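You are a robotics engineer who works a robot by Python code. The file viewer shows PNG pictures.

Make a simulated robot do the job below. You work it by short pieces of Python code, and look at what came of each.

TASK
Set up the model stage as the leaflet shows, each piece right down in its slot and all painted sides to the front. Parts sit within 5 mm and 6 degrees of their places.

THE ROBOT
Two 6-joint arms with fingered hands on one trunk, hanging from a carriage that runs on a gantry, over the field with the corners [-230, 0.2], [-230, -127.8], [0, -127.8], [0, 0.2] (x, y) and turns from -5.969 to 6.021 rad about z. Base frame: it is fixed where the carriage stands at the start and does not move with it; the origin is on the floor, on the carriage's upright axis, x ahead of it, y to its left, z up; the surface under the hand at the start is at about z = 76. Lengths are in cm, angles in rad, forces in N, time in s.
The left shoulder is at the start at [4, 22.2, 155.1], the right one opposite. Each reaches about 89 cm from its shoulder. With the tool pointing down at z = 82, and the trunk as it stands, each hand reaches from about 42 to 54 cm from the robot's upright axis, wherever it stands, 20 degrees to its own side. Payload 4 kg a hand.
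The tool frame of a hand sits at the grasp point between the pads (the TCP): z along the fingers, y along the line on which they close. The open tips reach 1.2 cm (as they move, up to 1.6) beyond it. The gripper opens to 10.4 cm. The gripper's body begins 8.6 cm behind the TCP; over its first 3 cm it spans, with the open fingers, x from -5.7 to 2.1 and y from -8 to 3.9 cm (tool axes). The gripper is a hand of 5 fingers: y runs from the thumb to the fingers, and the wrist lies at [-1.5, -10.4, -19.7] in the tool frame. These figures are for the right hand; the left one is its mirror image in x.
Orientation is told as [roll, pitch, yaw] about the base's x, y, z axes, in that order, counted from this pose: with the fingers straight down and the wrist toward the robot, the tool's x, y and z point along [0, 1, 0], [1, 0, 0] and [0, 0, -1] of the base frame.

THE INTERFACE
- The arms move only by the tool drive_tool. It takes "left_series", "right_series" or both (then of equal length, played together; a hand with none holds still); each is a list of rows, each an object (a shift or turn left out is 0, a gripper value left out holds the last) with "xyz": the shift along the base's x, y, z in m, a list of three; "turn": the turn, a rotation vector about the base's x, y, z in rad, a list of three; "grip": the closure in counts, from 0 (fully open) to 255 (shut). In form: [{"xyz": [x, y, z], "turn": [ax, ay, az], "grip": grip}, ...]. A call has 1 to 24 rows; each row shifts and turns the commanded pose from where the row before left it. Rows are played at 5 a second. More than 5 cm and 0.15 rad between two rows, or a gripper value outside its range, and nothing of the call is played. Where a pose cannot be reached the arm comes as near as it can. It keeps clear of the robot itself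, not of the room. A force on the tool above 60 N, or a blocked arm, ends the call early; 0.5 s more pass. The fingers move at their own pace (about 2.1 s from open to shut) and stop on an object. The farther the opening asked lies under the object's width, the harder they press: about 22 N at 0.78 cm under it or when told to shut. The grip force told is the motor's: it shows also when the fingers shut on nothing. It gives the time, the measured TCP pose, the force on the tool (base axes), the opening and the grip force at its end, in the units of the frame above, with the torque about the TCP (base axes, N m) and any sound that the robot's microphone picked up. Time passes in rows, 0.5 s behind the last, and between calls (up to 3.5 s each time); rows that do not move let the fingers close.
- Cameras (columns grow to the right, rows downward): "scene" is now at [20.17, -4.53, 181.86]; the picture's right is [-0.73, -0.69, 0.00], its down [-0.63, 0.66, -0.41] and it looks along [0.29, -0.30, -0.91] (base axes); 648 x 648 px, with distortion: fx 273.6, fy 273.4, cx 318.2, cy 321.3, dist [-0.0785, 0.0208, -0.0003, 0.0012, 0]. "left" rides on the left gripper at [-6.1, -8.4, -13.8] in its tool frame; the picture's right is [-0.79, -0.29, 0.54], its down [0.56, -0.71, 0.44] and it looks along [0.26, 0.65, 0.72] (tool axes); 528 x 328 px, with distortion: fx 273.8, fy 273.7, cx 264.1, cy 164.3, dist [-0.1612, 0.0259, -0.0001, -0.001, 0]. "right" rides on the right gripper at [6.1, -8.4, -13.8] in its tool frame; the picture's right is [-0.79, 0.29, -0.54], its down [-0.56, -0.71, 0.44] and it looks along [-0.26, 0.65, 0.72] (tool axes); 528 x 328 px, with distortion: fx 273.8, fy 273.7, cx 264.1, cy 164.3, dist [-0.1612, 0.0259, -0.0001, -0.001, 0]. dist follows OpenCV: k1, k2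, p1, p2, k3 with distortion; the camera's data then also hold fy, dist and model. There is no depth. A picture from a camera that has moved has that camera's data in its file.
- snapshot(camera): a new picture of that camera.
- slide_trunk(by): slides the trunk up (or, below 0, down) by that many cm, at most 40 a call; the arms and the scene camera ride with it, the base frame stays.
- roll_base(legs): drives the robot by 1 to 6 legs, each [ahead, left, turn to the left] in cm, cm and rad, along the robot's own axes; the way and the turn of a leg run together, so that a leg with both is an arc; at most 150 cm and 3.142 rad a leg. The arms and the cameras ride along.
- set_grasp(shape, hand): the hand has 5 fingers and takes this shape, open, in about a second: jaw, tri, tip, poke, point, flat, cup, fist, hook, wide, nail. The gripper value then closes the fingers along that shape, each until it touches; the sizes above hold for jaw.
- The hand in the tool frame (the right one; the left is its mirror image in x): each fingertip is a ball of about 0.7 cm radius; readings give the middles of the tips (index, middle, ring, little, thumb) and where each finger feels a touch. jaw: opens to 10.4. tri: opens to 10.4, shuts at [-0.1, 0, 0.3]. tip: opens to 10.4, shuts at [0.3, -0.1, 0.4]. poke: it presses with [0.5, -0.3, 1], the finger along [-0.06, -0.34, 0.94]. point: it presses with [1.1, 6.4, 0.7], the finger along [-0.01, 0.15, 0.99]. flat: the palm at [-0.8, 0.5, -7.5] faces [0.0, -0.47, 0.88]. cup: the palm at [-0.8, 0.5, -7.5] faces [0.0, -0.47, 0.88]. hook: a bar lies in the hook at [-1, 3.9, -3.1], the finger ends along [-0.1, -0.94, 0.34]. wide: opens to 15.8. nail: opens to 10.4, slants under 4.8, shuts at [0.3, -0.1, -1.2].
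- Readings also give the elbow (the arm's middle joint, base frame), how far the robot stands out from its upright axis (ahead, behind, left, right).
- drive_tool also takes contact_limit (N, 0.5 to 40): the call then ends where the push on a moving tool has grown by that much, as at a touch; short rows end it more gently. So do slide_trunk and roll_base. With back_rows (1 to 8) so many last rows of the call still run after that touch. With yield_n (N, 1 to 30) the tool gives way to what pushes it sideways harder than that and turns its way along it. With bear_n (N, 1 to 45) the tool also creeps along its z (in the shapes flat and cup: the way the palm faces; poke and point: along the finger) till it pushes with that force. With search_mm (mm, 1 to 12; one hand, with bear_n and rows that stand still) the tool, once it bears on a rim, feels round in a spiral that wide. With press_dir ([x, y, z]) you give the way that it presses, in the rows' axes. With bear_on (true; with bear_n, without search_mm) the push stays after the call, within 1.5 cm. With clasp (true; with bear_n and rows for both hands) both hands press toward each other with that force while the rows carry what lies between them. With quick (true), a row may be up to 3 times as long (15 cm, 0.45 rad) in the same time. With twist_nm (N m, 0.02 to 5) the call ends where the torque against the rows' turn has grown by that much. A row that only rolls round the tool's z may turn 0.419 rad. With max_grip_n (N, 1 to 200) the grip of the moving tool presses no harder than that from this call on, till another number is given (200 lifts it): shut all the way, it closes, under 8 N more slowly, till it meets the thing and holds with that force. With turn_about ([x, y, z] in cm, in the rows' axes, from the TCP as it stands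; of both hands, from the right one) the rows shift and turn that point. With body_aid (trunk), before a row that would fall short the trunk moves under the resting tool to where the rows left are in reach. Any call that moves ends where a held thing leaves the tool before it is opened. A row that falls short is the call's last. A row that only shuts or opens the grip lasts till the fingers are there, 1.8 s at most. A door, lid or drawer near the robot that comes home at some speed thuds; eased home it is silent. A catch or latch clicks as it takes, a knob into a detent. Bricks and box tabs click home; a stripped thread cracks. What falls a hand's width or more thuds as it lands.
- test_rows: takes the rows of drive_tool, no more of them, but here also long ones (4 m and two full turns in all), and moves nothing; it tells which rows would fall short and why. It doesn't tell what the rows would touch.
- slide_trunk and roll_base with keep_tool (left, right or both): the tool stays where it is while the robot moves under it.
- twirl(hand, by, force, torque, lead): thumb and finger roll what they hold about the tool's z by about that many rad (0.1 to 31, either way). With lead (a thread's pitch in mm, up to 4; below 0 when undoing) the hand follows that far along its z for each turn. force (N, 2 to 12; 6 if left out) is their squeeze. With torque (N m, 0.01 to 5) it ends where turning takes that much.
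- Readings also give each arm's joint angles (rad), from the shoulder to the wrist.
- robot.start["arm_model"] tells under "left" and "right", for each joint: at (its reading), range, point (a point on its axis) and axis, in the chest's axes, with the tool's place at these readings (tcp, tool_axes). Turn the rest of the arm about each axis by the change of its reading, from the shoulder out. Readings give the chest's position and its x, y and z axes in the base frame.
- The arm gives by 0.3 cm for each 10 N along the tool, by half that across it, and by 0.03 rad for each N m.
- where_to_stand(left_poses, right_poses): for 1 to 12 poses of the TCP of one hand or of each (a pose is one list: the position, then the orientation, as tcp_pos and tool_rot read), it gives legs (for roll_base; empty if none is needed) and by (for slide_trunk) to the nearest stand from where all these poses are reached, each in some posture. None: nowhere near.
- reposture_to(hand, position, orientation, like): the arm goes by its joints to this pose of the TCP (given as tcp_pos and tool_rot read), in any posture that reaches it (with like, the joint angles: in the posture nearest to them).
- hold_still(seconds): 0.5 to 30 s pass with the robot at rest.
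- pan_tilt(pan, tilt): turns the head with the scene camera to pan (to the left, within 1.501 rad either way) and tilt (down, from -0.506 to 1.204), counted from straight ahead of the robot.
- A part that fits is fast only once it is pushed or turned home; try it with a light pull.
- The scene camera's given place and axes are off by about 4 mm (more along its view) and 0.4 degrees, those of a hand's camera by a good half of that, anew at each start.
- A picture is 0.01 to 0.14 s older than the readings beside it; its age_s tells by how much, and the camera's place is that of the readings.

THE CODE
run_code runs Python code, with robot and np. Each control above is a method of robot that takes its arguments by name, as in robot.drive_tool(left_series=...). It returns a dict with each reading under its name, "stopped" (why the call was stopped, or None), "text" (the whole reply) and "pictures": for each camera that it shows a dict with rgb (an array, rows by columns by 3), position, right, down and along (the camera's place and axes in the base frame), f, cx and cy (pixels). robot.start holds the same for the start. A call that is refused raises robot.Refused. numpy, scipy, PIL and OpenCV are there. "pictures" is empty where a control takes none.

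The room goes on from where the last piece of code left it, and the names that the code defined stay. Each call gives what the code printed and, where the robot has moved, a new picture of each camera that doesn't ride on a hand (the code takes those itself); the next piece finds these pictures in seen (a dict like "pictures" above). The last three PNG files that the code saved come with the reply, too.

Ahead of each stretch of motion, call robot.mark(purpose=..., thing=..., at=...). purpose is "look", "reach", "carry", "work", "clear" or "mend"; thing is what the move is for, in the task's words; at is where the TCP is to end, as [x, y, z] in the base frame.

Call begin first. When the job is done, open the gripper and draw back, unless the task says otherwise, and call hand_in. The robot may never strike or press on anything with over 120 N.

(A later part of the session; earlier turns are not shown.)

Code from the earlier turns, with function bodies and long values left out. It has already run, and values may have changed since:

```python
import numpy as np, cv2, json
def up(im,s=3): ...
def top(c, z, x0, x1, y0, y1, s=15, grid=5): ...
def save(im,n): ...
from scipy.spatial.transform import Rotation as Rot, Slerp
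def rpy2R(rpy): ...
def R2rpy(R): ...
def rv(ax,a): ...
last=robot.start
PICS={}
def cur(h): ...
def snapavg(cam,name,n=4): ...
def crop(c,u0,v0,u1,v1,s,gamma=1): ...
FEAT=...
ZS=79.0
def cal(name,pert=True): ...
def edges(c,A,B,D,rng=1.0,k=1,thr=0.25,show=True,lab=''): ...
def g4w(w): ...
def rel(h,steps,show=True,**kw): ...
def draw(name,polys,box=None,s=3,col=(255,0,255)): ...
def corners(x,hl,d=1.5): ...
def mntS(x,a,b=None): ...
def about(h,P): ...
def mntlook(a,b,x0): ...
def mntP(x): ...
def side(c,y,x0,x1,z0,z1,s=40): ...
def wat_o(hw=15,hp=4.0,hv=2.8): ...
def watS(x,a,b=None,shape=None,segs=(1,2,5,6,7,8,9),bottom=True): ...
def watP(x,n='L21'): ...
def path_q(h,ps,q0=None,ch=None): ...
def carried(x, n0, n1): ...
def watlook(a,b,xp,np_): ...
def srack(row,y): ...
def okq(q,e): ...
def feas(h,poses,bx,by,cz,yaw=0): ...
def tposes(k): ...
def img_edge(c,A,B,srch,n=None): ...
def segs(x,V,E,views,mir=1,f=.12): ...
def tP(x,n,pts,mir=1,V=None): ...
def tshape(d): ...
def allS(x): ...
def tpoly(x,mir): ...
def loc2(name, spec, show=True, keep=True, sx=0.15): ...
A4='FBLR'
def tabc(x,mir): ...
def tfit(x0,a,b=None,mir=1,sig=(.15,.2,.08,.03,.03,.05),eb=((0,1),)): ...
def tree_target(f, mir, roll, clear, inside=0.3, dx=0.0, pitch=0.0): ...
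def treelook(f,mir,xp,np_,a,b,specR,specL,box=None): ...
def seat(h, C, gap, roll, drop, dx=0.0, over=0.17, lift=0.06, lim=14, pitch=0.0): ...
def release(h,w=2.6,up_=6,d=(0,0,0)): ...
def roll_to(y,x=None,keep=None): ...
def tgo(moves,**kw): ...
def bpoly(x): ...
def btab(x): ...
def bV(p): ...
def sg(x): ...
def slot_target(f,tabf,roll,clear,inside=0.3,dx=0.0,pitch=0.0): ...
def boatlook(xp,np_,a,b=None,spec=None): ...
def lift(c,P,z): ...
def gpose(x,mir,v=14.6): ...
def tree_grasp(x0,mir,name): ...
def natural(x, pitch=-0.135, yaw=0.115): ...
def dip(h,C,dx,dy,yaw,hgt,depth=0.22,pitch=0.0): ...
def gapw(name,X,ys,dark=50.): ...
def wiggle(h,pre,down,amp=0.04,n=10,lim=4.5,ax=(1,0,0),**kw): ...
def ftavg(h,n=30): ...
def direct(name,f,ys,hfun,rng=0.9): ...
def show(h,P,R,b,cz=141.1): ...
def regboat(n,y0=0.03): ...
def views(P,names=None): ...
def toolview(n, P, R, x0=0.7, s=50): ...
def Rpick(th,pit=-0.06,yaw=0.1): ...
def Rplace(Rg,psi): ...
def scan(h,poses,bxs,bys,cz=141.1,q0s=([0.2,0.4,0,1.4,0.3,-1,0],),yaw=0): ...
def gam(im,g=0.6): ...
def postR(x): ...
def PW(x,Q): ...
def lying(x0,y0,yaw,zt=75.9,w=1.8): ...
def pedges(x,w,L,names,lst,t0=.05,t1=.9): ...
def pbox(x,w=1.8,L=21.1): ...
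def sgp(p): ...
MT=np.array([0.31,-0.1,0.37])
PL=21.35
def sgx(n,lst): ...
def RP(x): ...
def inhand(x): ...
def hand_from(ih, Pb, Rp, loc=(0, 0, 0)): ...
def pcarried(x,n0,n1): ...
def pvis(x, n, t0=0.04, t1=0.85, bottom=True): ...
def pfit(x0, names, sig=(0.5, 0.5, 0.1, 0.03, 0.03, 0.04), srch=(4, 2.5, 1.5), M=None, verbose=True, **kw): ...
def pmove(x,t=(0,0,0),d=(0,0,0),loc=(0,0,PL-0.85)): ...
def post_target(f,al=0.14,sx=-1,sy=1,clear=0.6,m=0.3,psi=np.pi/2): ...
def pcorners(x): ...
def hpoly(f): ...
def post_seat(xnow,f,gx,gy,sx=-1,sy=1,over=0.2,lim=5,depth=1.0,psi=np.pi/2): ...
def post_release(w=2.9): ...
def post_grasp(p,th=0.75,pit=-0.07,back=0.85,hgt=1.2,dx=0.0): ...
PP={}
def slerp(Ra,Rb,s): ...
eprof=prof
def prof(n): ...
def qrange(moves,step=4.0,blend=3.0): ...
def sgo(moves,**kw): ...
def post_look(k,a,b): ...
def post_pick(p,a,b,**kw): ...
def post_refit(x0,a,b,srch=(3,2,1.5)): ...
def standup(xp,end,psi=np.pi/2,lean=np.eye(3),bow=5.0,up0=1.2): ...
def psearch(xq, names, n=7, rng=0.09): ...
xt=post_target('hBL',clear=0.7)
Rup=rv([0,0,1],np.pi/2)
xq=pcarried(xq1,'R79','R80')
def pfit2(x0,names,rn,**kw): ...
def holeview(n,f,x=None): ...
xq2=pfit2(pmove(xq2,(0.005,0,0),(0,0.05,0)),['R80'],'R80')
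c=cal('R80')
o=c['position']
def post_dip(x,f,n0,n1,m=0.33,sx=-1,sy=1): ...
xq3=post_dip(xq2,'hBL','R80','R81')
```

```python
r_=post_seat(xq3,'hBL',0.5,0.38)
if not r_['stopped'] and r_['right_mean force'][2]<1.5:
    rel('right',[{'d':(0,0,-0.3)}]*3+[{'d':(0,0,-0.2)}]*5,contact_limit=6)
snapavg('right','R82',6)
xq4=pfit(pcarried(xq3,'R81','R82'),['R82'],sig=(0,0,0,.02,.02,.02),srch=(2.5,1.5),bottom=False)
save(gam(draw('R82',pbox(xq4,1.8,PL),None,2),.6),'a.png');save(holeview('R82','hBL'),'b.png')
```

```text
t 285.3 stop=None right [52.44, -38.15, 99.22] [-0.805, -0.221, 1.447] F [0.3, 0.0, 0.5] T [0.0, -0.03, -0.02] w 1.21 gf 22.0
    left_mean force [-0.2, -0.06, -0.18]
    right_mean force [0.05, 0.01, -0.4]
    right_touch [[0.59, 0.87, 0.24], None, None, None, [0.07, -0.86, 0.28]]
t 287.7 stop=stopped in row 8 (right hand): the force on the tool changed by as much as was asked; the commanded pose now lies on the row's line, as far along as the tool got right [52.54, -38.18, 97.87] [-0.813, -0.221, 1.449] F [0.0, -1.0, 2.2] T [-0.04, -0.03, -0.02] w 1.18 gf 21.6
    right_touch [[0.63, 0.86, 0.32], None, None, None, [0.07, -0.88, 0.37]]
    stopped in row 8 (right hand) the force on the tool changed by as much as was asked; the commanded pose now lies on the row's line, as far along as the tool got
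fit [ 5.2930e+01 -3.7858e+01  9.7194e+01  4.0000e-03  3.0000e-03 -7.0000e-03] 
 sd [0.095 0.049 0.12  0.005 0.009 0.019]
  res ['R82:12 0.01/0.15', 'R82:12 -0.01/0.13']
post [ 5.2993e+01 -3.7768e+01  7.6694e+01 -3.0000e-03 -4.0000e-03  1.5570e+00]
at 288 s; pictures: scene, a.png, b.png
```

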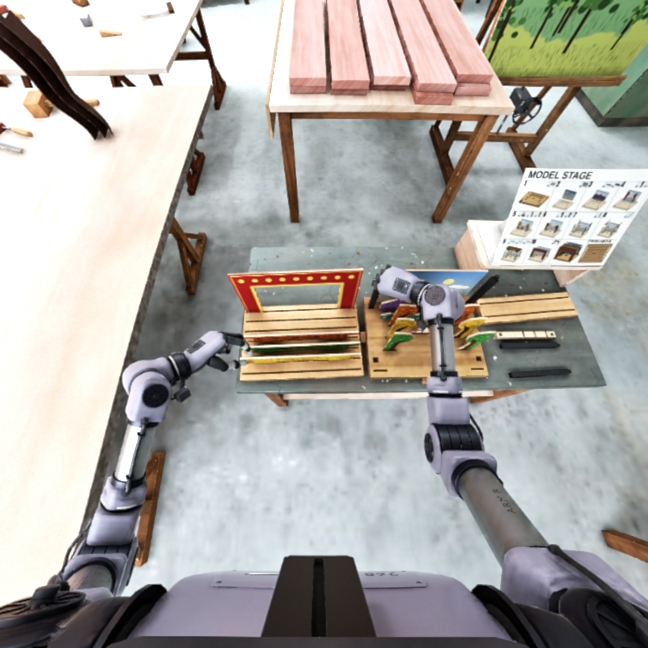

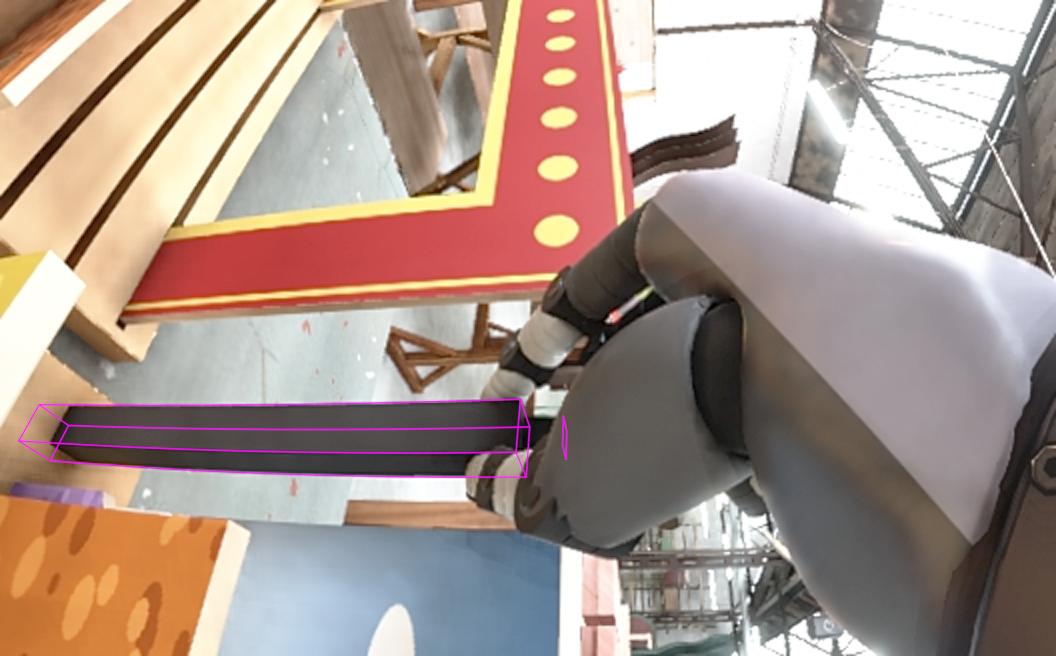

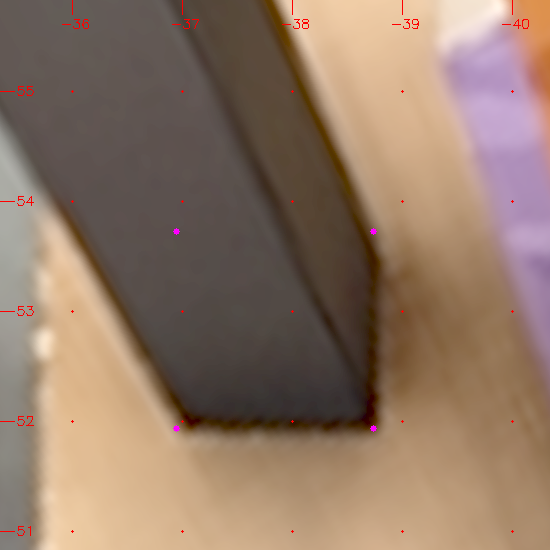

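```python
robot.mark(purpose='clear',thing='second post (back left)',at=[47.2,-38.7,101.4])
post_release()
def post_grasp(p,th=0.75,pit=-0.04,back=0.85,hgt=1.1,dx=0.0):
    x=lying(p[0],p[1],p[2],75.95);M=PW(x,[[dx,hgt-0.9,PL-back]])[0]
    R=rv([0,0,1],p[2]-0.02)@rv([1,0,0],th)@rpy2R([0,pit,-0.185]);return M-R@MT,R,M
Pg,Rg,M=post_grasp(PP['P3'])
robot.mark(purpose='reach',thing='third post',at=Pg.round(1).tolist())
roll_to(-82,-17)
P0,R0=cur('right')
W=[((36,-107,95),slerp(R0,Rg,.5)),(Pg+[0.3,-1.5,8],slerp(R0,Rg,.93)),(Pg+[0,-0.5,3.5],Rg)]
sgo({'right':W},step=4.3,tail=1,grip={'right':g4w(2.9)})
snapavg('right','R83',4);snapavg('left','L46',3);loc2('L46',{'hFR':A4,'pR':A4},show=False)
p=post_look('P3','R83','L46')
```

```text
t 290.0 stop=None right [47.14, -38.82, 101.28] [-0.812, -0.22, 1.447] F [0.4, -0.1, 0.3] T [0.0, 0.02, -0.02] w 2.87 gf 0.1
roll t 293.8 None [-17.04, -82.06, 141.01] [1.0, -0.0055, 0.0] L [24.3, -64.12, 102.18] R [44.23, -102.25, 101.42]
right 17 min [-0.04  0.15  0.    1.4   0.85 -1.07 -1.63] max [ 0.23  0.27  0.    1.79  0.94 -0.77  0.08] err 0.00
 check right n 17 min margin 0.56 max err 0.00 max dq 0.14 q_end [-0.    0.21  0.    1.4   0.92 -0.77  0.07]
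t 297.7 stopped=None base [-17.18, -82.4, -0.006] chest [-17.05, -82.07, 141.01]
 left pos [24.3, -64.13, 102.19] rot [-0.596, -0.304, -0.402] F [0.9, -0.2, 0.6] T [0.0, 0.01, -0.02] w 1.51 gf 0.1
 right pos [30.21, -105.68, 80.38] rot [0.741, 0.098, -0.182] F [-0.7, 0.2, -0.8] T [0.01, 0.03, -0.03] w 2.87 gf 0.2
  right joints allow a turn about the tool's z of: [2.269, -0.873]
  err right [-0.12  0.04 -0.23] [0.003 0.001 0.002] fk [-0.15 -0.01 -0.24]
P3 [ 3.0531e+01 -8.4237e+01 -2.6000e-02] [ 3.0338e+01 -8.4233e+01 -1.0000e-03]
at 298 s; pictures: scene, a.png
```

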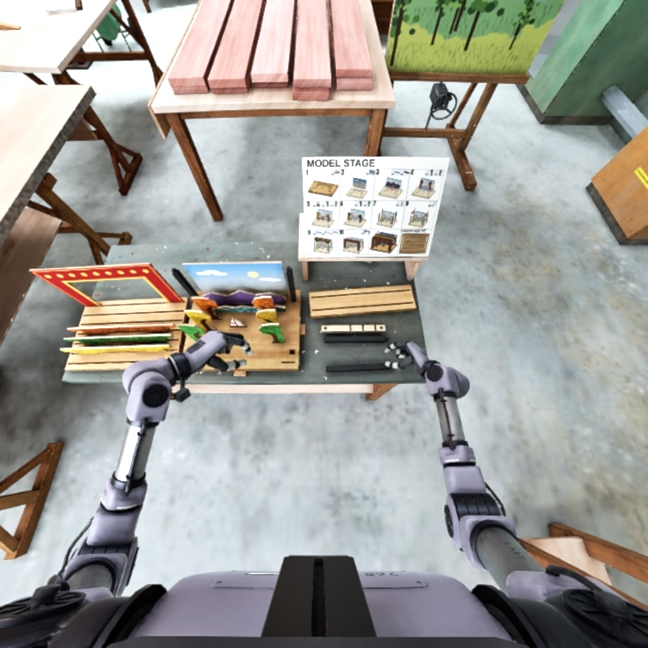

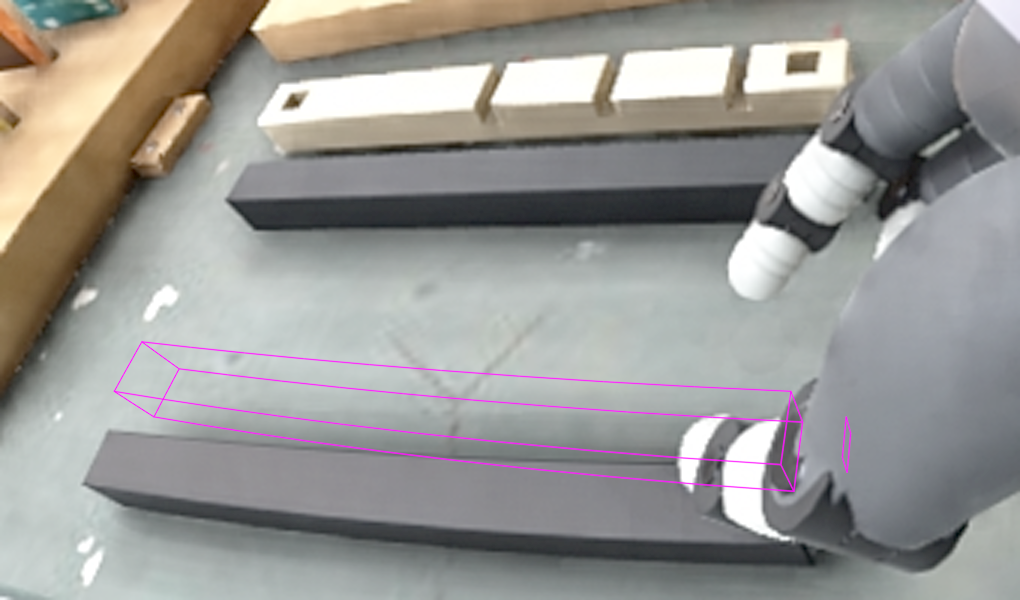

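```python
save(np.vstack([gam(top(cal(n),77.75,22,34,-112,-80,32,grid=2)) for n in('R83','L46')]),'b.png')
PP['P3']=np.array([27.0,-84.3,0.055])
```

```text
at 298 s; pictures: b.png
```

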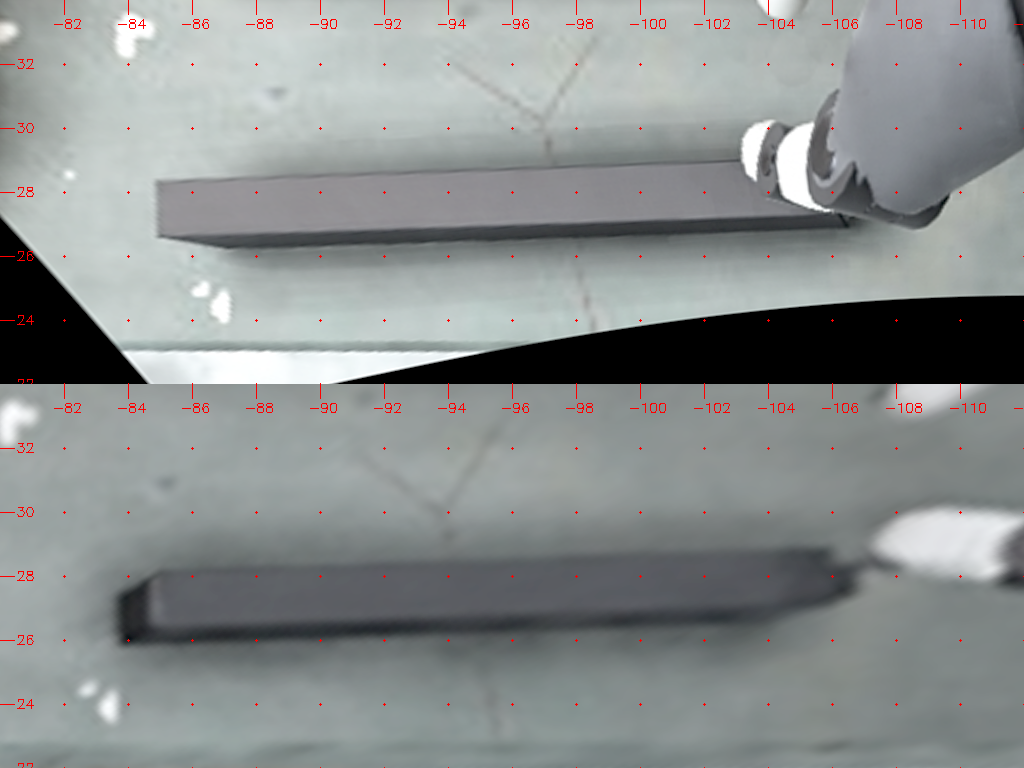

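```python
PP['P3']=np.array([27.42,-84.85,0.034]);p=post_look('P3','R83','L46')
def post_pick(p,a,b,pre=(),**kw):
    Pg,Rg,M=post_grasp(p,**kw)
    r_=tgo({'right':list(pre)+[(Pg+[0,-0.1,2.2],Rg),(Pg,Rg)]},step=1.1,blend=0.6,tail=1,contact_limit=4)
    P,R=cur('right');print('tips',(np.array(last['right_fingertips'])@R.T+P)[[0,4]].round(2).tolist(),'M',M.round(2))
    if r_['stopped']:
        snapavg('right',a,3);snapavg('left',b,3);save(gam(up(PICS[a]['rgb'],2),.7),'a.png');save(gam(crop(cal(b),360,130,500,270,6),.7),'b.png');return None
    rel('right',[{'g':255},{}])
    snapavg('right',a,4);snapavg('left',b,3);loc2(b,{'hFR':A4,'pR':A4},show=False)
    save(np.vstack([gam(top(cal(n),77.95,22,44,-112,-80,24,grid=2)) for n in(a,b)]),'a.png');return True
post_pick(p,'R84','L47')
```

```text
P3 [ 2.7512e+01 -8.4877e+01  2.7000e-02] [ 2.742e+01 -8.485e+01  3.400e-02]
 check right n 6 min margin 0.61 max err 0.01 max dq 0.04 q_end [-0.    0.22  0.    1.29  1.04 -0.73 -0.09]
t 299.9 stopped=None base [-17.18, -82.4, -0.006] chest [-17.04, -82.06, 141.01]
 left pos [24.3, -64.11, 102.19] rot [-0.596, -0.304, -0.402] F [-0.8, 0.1, -0.3] T [0.0, -0.01, -0.01] w 1.51 gf 0.1
 right pos [28.06, -105.95, 77.27] rot [0.739, 0.098, -0.161] F [0.3, -0.1, 0.2] T [0.0, -0.03, -0.02] w 2.87 gf 0.1
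  right joints allow a turn about the tool's z of: [2.269, -0.698]
  err right [-0.03 -0.09  0.16] [ 0.001  0.002 -0.005] fk [-0.07 -0.03  0.01]
tips [[30.33, -105.49, 77.18], [25.93, -105.42, 77.23]] M [  28.06 -105.37   77.05]
t 301.6 stop=None right [28.1, -105.95, 77.28] [0.739, 0.098, -0.163] F [-0.6, 0.6, 3.9] T [0.03, 0.04, -0.04] w 1.27 gf 22.2
    left_mean force [0.05, -0.23, 0.06]
    right_mean force [-0.2, 0.09, 1.22]
    right_touch [[0.58, 0.87, 0.41], None, None, None, [0.07, -0.85, 0.21]]
at 302 s; pictures: scene, a.png
```

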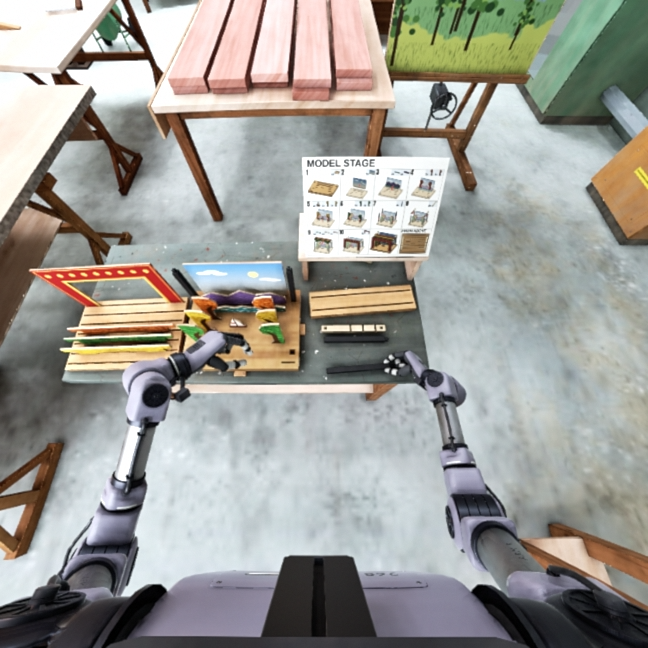

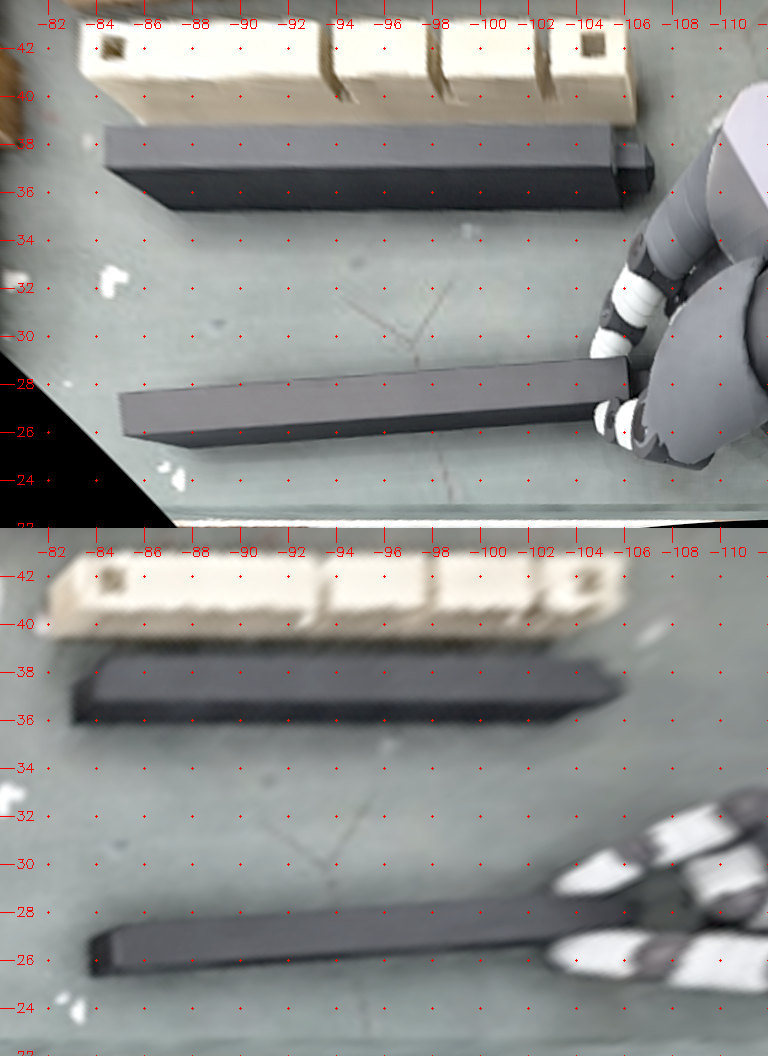

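```python
xp=np.r_[26.72,-84.95,77.05,np.pi/2,-0.04,0.07]
ih,W=standup(xp,(29,-103.5,102.7),bow=6)
robot.mark(purpose='carry',thing='third post (front left)',at=[32.8,-37.8,97.6])
sgo({'right':W},step=4.0,blend=2.0)
def post_measure(xp,n0,a,b):
    snapavg('right',a,6);snapavg('left',b,3);loc2(b,{'hFR':A4,'pR':A4},show=False)
    x=pfit(psearch(pcarried(xp,n0,a),[a,b],n=8,rng=.11),[a,b],srch=(2.5,1.5,1.2),verbose=False)
    x=pfit2(x,[a],a)
    save(gam(draw(a,pbox(x,1.8,PL),(0,160,300,270),3.5),.6),'a.png');save(gam(draw(b,pbox(x,1.8,PL),(370,40,490,210),5),.7),'b.png');print(pcorners(x).round(2));return x
xq1=post_measure(xp,'R84','R85','L48')
```

```text
right 20 min [-0.27  0.09  0.    1.38  0.19 -1.21 -1.47] max [-0.04  0.34  0.    2.27  0.96 -0.74  0.31] err 0.00
 check right n 20 min margin 0.24 max err 0.00 max dq 0.24 q_end [-0.23  0.34  0.    2.25  0.96 -0.96 -1.47]
t 306.0 stopped=None base [-17.18, -82.4, -0.006] chest [-17.05, -82.08, 141.01]
 left pos [24.3, -64.14, 102.18] rot [-0.596, -0.304, -0.402] F [-0.4, -0.4, -0.1] T [0.01, -0.03, 0.01] w 1.51 gf 0.0
 right pos [28.62, -103.66, 103.14] rot [-0.813, -0.227, 1.431] F [-0.3, -0.5, -0.6] T [-0.01, -0.02, -0.02] w 1.28 gf 21.8
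  right_touch: [[0.62, 0.81, 0.4], None, None, None, [0.24, -0.96, 0.34]]
  right joints allow a turn about the tool's z of: [1.222, -1.222]
  err right [-0.15 -0.08 -0.11] [-0.005 -0.004 -0.   ] fk [-0.1  -0.04 -0.21]
search 106.7 [ 0.055 -0.014]
post [ 2.94240e+01 -1.02618e+02  8.23850e+01 -2.30000e-02 -4.40000e-02
  1.55600e+00]
post [ 2.94370e+01 -1.02622e+02  8.23790e+01 -2.60000e-02 -4.40000e-02
  1.55500e+00]
post [ 2.95960e+01 -1.02539e+02  8.21300e+01 -2.30000e-02 -4.50000e-02
  1.49600e+00]
post [ 2.96380e+01 -1.02517e+02  8.20560e+01 -2.40000e-02 -4.50000e-02
  1.49900e+00]
mid [0.04, 0.04, -0.15] [-0.16, -0.2, -0.09] [ 2.96380e+01 -1.02517e+02  8.20560e+01 -2.40000e-02 -4.50000e-02
  1.49800e+00]
[[  28.81 -101.55   82.08]
 [  30.6  -101.69   82.12]
 [  30.47 -103.48   82.04]
 [  28.68 -103.35   81.99]]
at 306 s; pictures: scene, a.png, b.png
```

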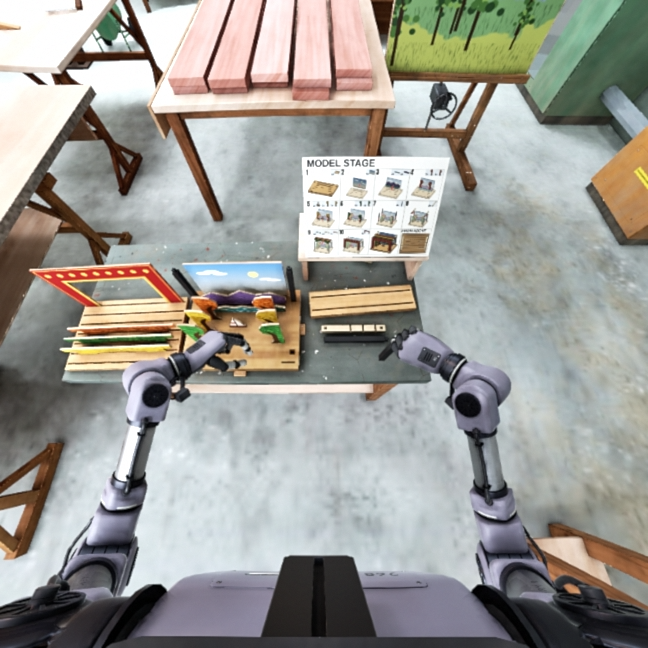

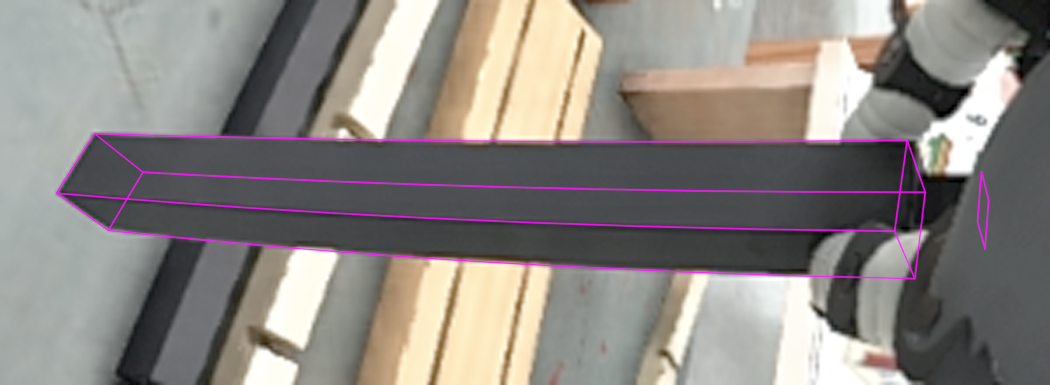

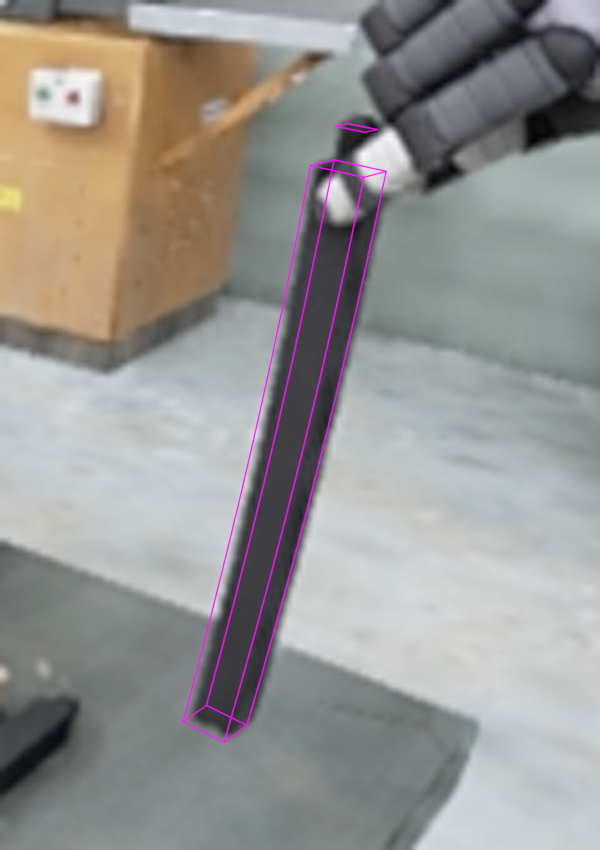

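```python
xq1[:3]=[29.48,-102.6,82.3]
ih=inhand(xq1);xt=post_target('hFL',clear=0.7);Ph,Rh=hand_from(ih,xt[:3],RP(xt));print(Ph,R2rpy(Rh))
roll_to(-19,-17)
W=[hand_from(ih,xt[:3]+[-1.0,-0.3,1.2],slerp(Rup,RP(xt),.7)),(Ph,Rh)]
sgo({'right':W},tail=1,step=2.5)
def post_hover(x,n0,a,b,f,specL):
    snapavg('right',a,10);loc2(a,{f:'FLR'},keep=False)
    x0=pcarried(x,n0,a);y=pfit2(x0,[a],a);print('carried',x0.round(2),'\n',pcorners(y).round(2))
    ims=[holeview(a,f,y)]
    if b:snapavg('left',b,6);loc2(b,specL,show=False);ims.append(holeview(b,f,y))
    save(np.hstack(ims),'a.png');save(gam(draw(a,pbox(y,1.8,PL)+[hpoly(f)],None,2),.7),'b.png');return y
xq2=post_hover(xq1,'R85','R86','L49','hFL',{'pL':A4,'hFR':A4,'hFL':'FL'})
```

```text
[ 29.88521407 -35.3919933  100.49448782] [-0.94131285 -0.04887498  1.51673044]
roll t 309.7 None [-17.22, -18.66, 141.11] [1.0, 0.0027, 0.0] L [24.05, -0.39, 102.1] R [28.72, -39.83, 103.15]
right 4 min [-0.22  0.    0.    2.18  0.71 -1.12 -1.85] max [-0.19  0.28  0.    2.24  0.92 -1.   -1.53] err 0.00
 check right n 4 min margin 0.27 max err 0.00 max dq 0.13 q_end [-0.2   0.    0.    2.18  0.71 -1.11 -1.85]
t 311.1 stopped=None base [-17.2, -18.36, 0.007] chest [-17.21, -18.61, 141.11]
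 left pos [24.06, -0.35, 102.11] rot [-0.596, -0.304, -0.395] F [0.0, 0.2, -0.2] T [0.04, 0.01, -0.01] w 1.51 gf 0.2
 right pos [29.89, -35.3, 100.57] rot [-0.942, -0.047, 1.519] F [-0.1, 0.2, 0.6] T [0.0, 0.0, 0.0] w 1.23 gf 22.1
  right_touch: [[0.62, 0.82, 0.36], None, None, None, [0.09, -0.87, 0.32]]
  right joints allow a turn about the tool's z of: [1.047, -0.698]
  err right [0.   0.09 0.08] [-0.002 -0.001  0.002] fk [-0.03  0.13  0.07]
R86 off [-0.07  0.1  -0.01] hFLF 0.00 hFLL 0.02 hFLR -0.03
post [ 32.905 -38.227  80.045  -0.129   0.156   1.565]
post [ 32.932 -38.39   80.05   -0.119   0.174   1.625]
post [ 32.967 -38.382  79.999  -0.12    0.173   1.609]
mid [0.14, 0.24, 0.04] [0.11, -0.09, -0.02] [ 32.967 -38.382  79.999  -0.119   0.173   1.611]
carried [ 32.92 -37.99  80.06  -0.14   0.14   1.56] 
 [[ 32.04 -37.55  79.74]
 [ 33.82 -37.44  79.95]
 [ 33.89 -39.21  80.26]
 [ 32.11 -39.32  80.05]]
at 311 s; pictures: scene, a.png, b.png
```

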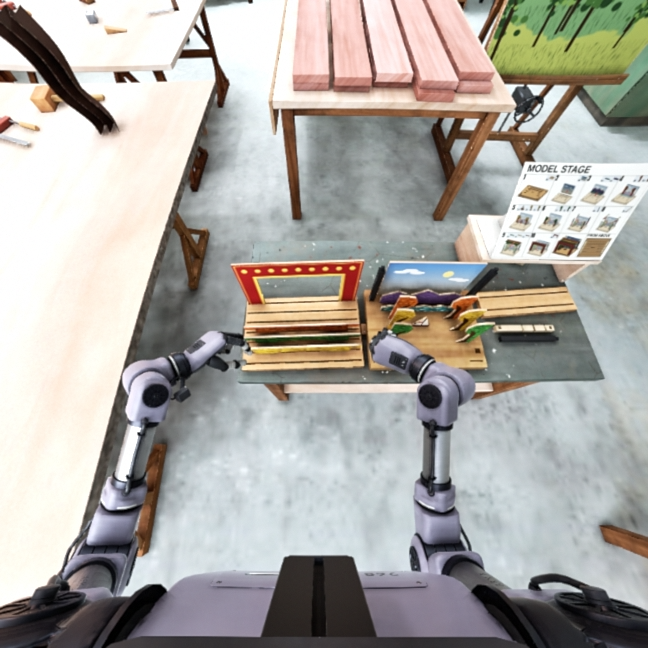

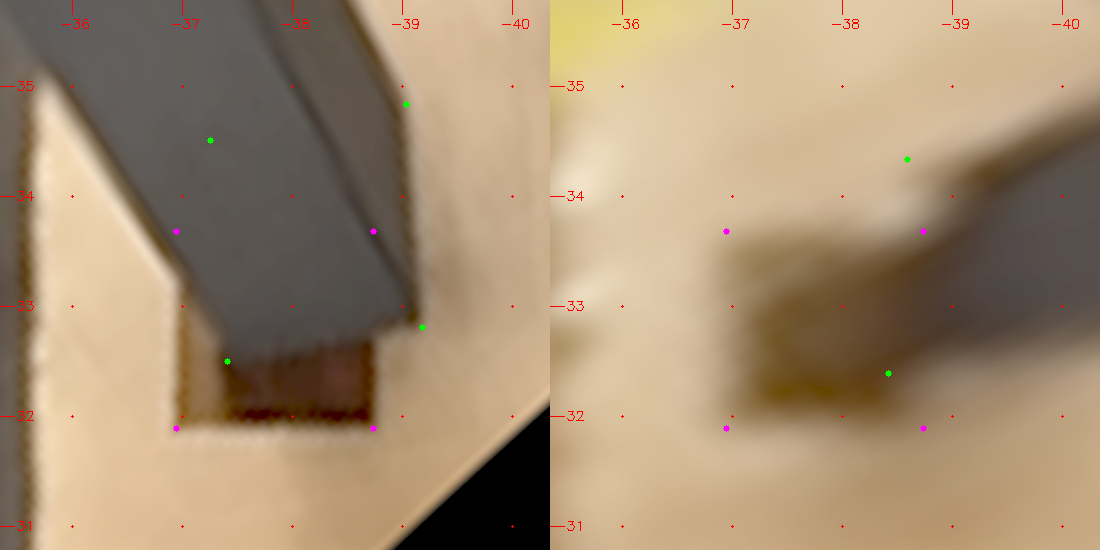

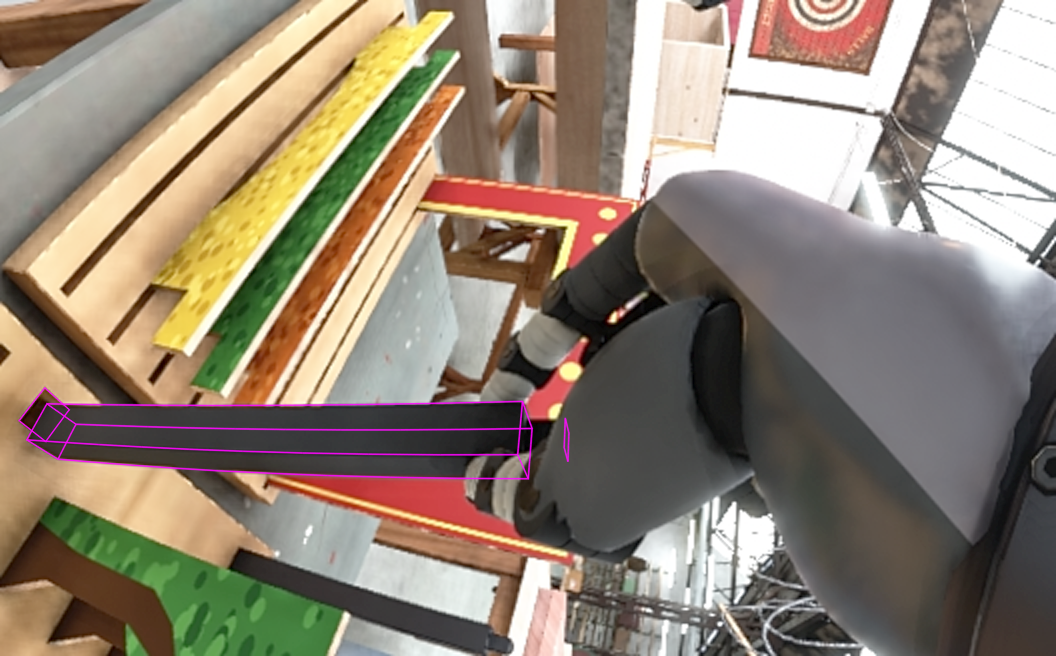

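```python
def post_dip(x,f,n0,n1,m=0.33,sx=-1,sy=1):
    xt=post_target(f,sx=sx,sy=sy,m=m,clear=0.3);Q=pcorners(x);C=Q[np.argmin(Q[:,2])];Qt=pcorners(xt);Ct=Qt[np.argmin(Qt[:,2])]
    ax=RP(x)[:,2];Rs=Rot.align_vectors([ax],[[0,0,1]])[0].as_matrix()@Rup
    t=Rot.from_matrix(Rs@RP(x).T).as_rotvec();d=Ct-C;print('dip',d.round(2),t.round(3))
    rel('right',[{'d':d/2,'t':t/2}]*2+[{'d':(0,0,-0.12)}]*7,contact_limit=2.2,turn_about=about('right',C))
    snapavg('right',n1,10);loc2(n1,{f:'FL'},keep=False,show=False)
    y=pfit2(pcarried(x,n0,n1),[n1],n1,bottom=False);print(pcorners(y).round(2));save(holeview(n1,f,y),'a.png');return y
xq3=post_dip(xq2,'hFL','R86','R87')
```

```text
dip [ 0.18  0.28 -0.35] [ 0.006 -0.008 -0.049]
t 313.4 stop=stopped in row 9 (right hand): the force on the tool changed by as much as was asked; the commanded pose now lies on the row's line, as far along as the tool got right [30.2, -35.06, 99.71] [-0.946, -0.053, 1.47] F [0.3, -0.5, 0.4] T [0.03, 0.04, -0.03] w 1.24 gf 22.3
    right_touch [[0.58, 0.8, 0.32], None, None, None, [0.02, -0.84, 0.43]]
    stopped in row 9 (right hand) the force on the tool changed by as much as was asked; the commanded pose now lies on the row's line, as far along as the tool got
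post [ 33.194 -38.281  78.956  -0.125   0.172   1.557]
post [ 33.095 -38.332  78.953  -0.119   0.176   1.574]
post [ 33.088 -38.336  78.953  -0.119   0.176   1.571]
mid [-0.0, 0.15, 0.01] [0.1, -0.02, 0.09] [ 33.088 -38.336  78.953  -0.119   0.176   1.57 ]
[[ 32.19 -37.47  78.69]
 [ 33.98 -37.43  78.9 ]
 [ 33.98 -39.2   79.22]
 [ 32.19 -39.24  79.01]]
at 313 s; pictures: scene, a.png
```

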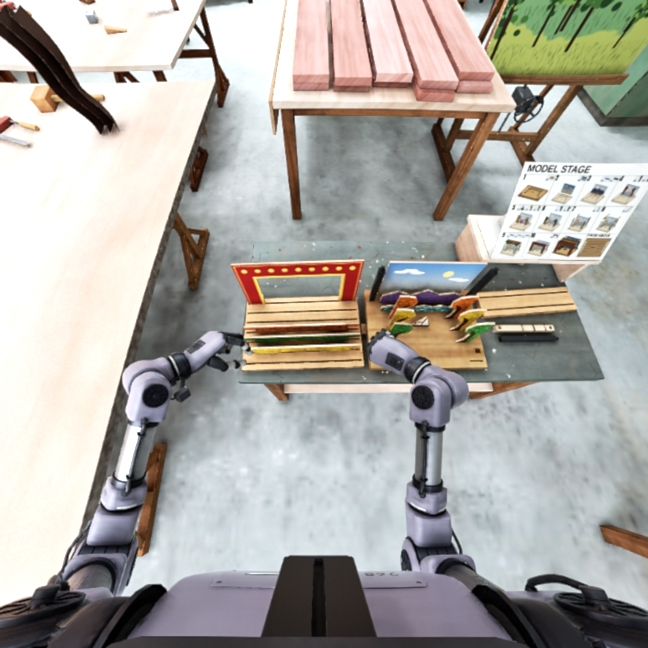

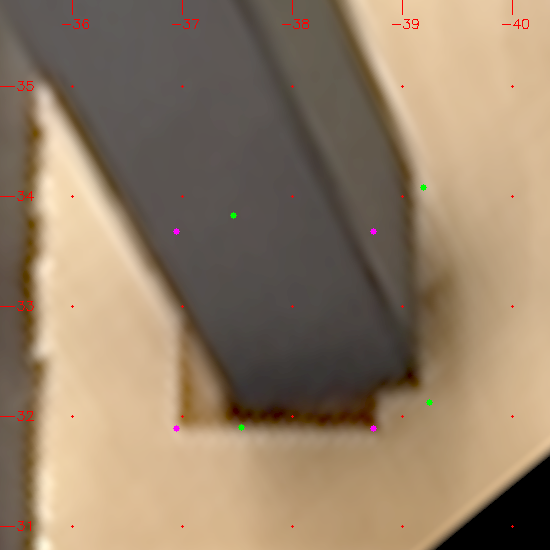

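```python
def post_finish(x,f,gx,gy,n0,n1):
    x=x.copy();x[2]+=ZS-0.22-pcorners(x)[:,2].min()
    r_=post_seat(x,f,gx,gy)
    if not r_['stopped'] and r_['right_mean force'][2]<1.5:
        rel('right',[{'d':(0,0,-0.3)}]*3+[{'d':(0,0,-0.2)}]*5,contact_limit=6)
    snapavg('right',n1,6)
    y=pfit(pcarried(x,n0,n1),[n1],sig=(0,0,0,.02,.02,.02),srch=(3,2,1.5),bottom=False,verbose=False)
    save(gam(draw(n1,pbox(y,1.8,PL),None,2),.6),'a.png');save(holeview(n1,f),'b.png');return y
xq4=post_finish(xq3,'hFL',0.33,0.38,'R87','R88')
```

```text
t 316.5 stop=None right [32.26, -38.39, 98.92] [-0.816, -0.214, 1.442] F [0.5, 0.5, -0.4] T [-0.01, 0.0, 0.0] w 1.24 gf 22.2
    left_mean force [-0.17, 0.14, -0.29]
    right_mean force [0.41, 0.31, -0.78]
    right_touch [[0.57, 0.78, 0.41], None, None, None, [0.07, -0.88, 0.3]]
t 318.6 stop=stopped in row 8 (right hand): the force on the tool changed by as much as was asked; the commanded pose now lies on the row's line, as far along as the tool got right [32.16, -38.28, 97.64] [-0.814, -0.215, 1.441] F [0.7, -0.3, 2.3] T [0.05, 0.01, 0.01] w 1.24 gf 22.2
    right_touch [[0.61, 0.85, 0.34], None, None, None, [0.13, -0.89, 0.31]]
    stopped in row 8 (right hand) the force on the tool changed by as much as was asked; the commanded pose now lies on the row's line, as far along as the tool got
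post [ 3.2988e+01 -3.7855e+01  7.6768e+01 -1.4000e-02 -9.0000e-03  1.5750e+00]
at 319 s; pictures: scene, a.png, b.png
```

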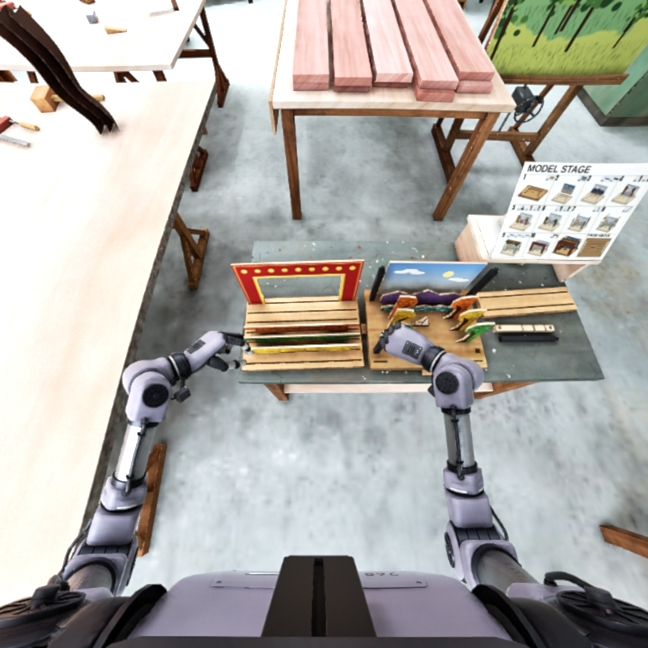

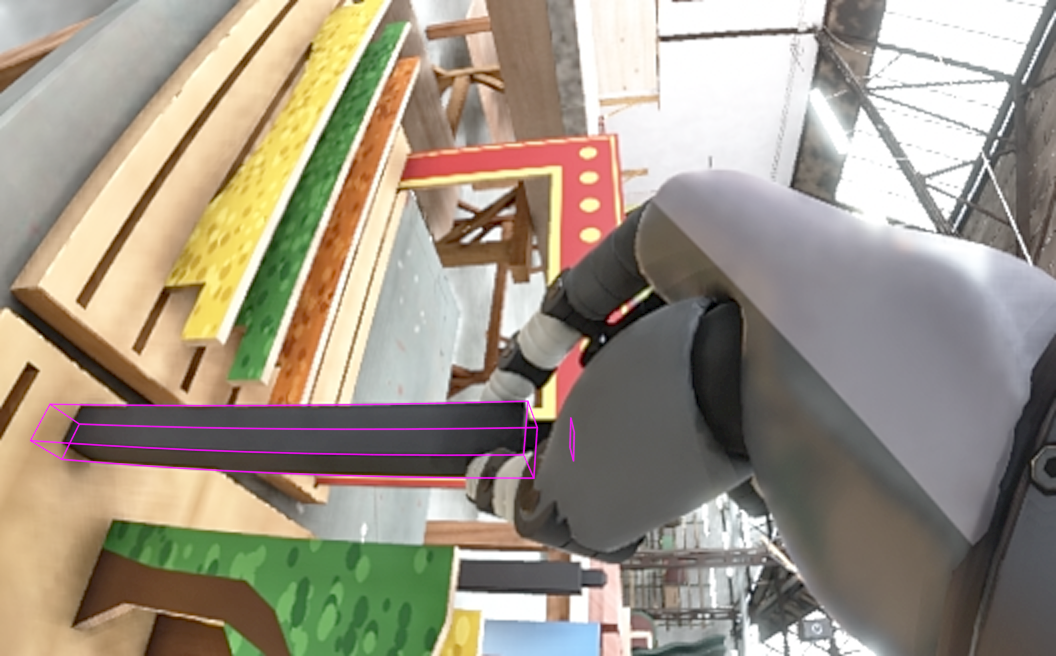

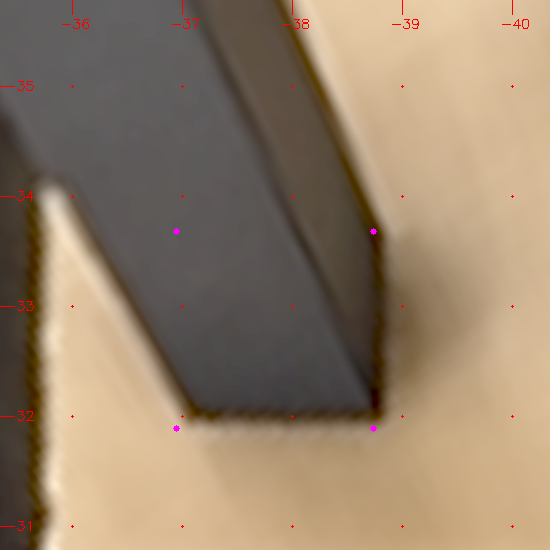

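```python
robot.mark(purpose='clear',thing='third post (front left)',at=[26.9,-38.8,101.1])
post_release()
kw1=dict(pit=-0.14,hgt=1.25,dx=-0.2)
Pg,Rg,M=post_grasp(PP['P1'],**kw1)
show('right',Pg,Rg,(-16,-83))
robot.mark(purpose='reach',thing='fourth post',at=Pg.round(1).tolist())
roll_to(-83,-16)
P0,R0=cur('right')
W=[((34,-107,94),slerp(R0,Rg,.5)),(Pg+[-0.3,-1.5,8],slerp(R0,Rg,.93)),(Pg+[0,-0.5,3.5],Rg)]
sgo({'right':W},step=4.3,tail=1,grip={'right':g4w(2.6)})
snapavg('right','R89',4);snapavg('left','L50',3);loc2('L50',{'hFR':A4,'pR':A4},show=False)
p=post_look('P1','R89','L50')
```

```text
t 320.7 stop=None right [26.97, -38.82, 101.12] [-0.814, -0.213, 1.439] F [-0.8, 0.0, -0.1] T [0.01, 0.0, 0.0] w 2.96 gf 0.0
(-16, -83) [  37.7 -105.2   77.3] [ 0.21  0.14  0.    1.03  1.01 -0.59 -0.14] 0.01 True
roll t 324.5 None [-16.04, -82.58, 141.06] [1.0, 0.008, 0.0] L [25.18, -63.96, 102.06] R [28.36, -102.6, 101.05]
right 17 min [-0.28  0.17  0.    1.23  0.83 -0.94 -1.51] max [ 0.14  0.29  0.    2.23  0.93 -0.66  0.05] err 0.01
 check right n 17 min margin 0.29 max err 0.01 max dq 0.12 q_end [ 0.14  0.17  0.    1.23  0.9  -0.66  0.04]
t 328.5 stopped=None base [-15.8, -82.74, 0.014] chest [-16.05, -82.59, 141.06]
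 left pos [25.16, -63.98, 102.05] rot [-0.596, -0.306, -0.393] F [0.3, 0.4, -0.4] T [-0.05, -0.03, 0.0] w 1.51 gf 0.1
 right pos [37.75, -105.58, 80.89] rot [0.736, 0.02, -0.248] F [-0.3, 0.4, -0.7] T [-0.02, -0.01, -0.03] w 2.56 gf 0.1
  right joints allow a turn about the tool's z of: [2.094, -0.698]
  err right [0.04 0.17 0.13] [ 0.001 -0.002  0.004] fk [-0.29  0.07  0.06]
P1 [ 38.012 -84.377  -0.   ] [ 3.7959e+01 -8.4261e+01 -1.0000e-03]
at 328 s; pictures: scene, a.png
```

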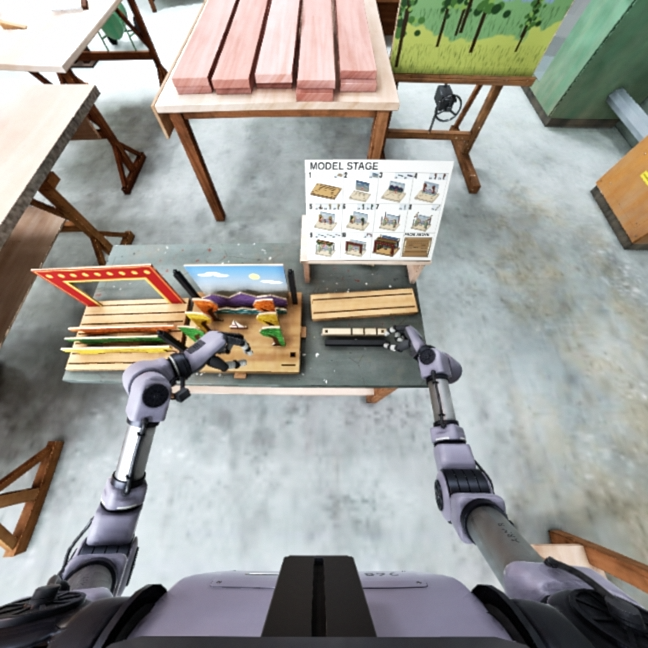

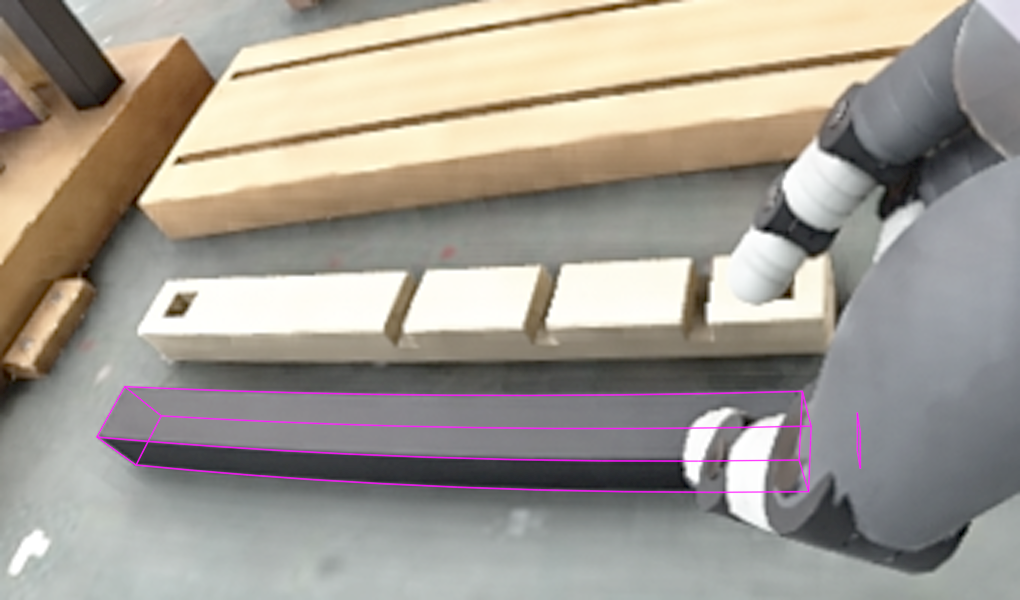

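```python
post_pick(p,'R90','L51',**kw1)
```

```text
check right n 5 min margin 0.56 max err 0.00 max dq 0.05 q_end [ 0.21  0.16  0.    1.03  1.03 -0.59 -0.14]
t 330.4 stopped=None base [-15.8, -82.74, 0.014] chest [-16.04, -82.59, 141.06]
 left pos [25.18, -63.97, 102.06] rot [-0.596, -0.306, -0.393] F [0.2, -0.7, 0.0] T [-0.01, 0.0, 0.03] w 1.51 gf 0.1
 right pos [37.71, -105.43, 77.25] rot [0.733, 0.026, -0.255] F [0.2, -0.6, -0.2] T [0.02, -0.04, -0.01] w 2.56 gf 0.1
  right joints allow a turn about the tool's z of: [1.745, -0.349]
  err right [-0.07 -0.07 -0.01] [-0.     0.004 -0.004] fk [-0.19 -0.19  0.02]
tips [[39.71, -105.2, 77.35], [35.8, -104.67, 77.1]] M [  37.8  -104.88   77.2 ]
t 331.9 stop=None right [37.76, -105.5, 77.33] [0.733, 0.028, -0.255] F [-0.2, 0.7, 2.8] T [-0.01, 0.02, -0.06] w 1.13 gf 21.9
    left_mean force [-0.19, 0.31, 0.14]
    right_mean force [-0.22, 0.25, 0.72]
    right_touch [[0.48, 0.67, 0.3], None, None, None, [-0.08, -1.01, 0.24]]
at 332 s; pictures: scene, a.png
```

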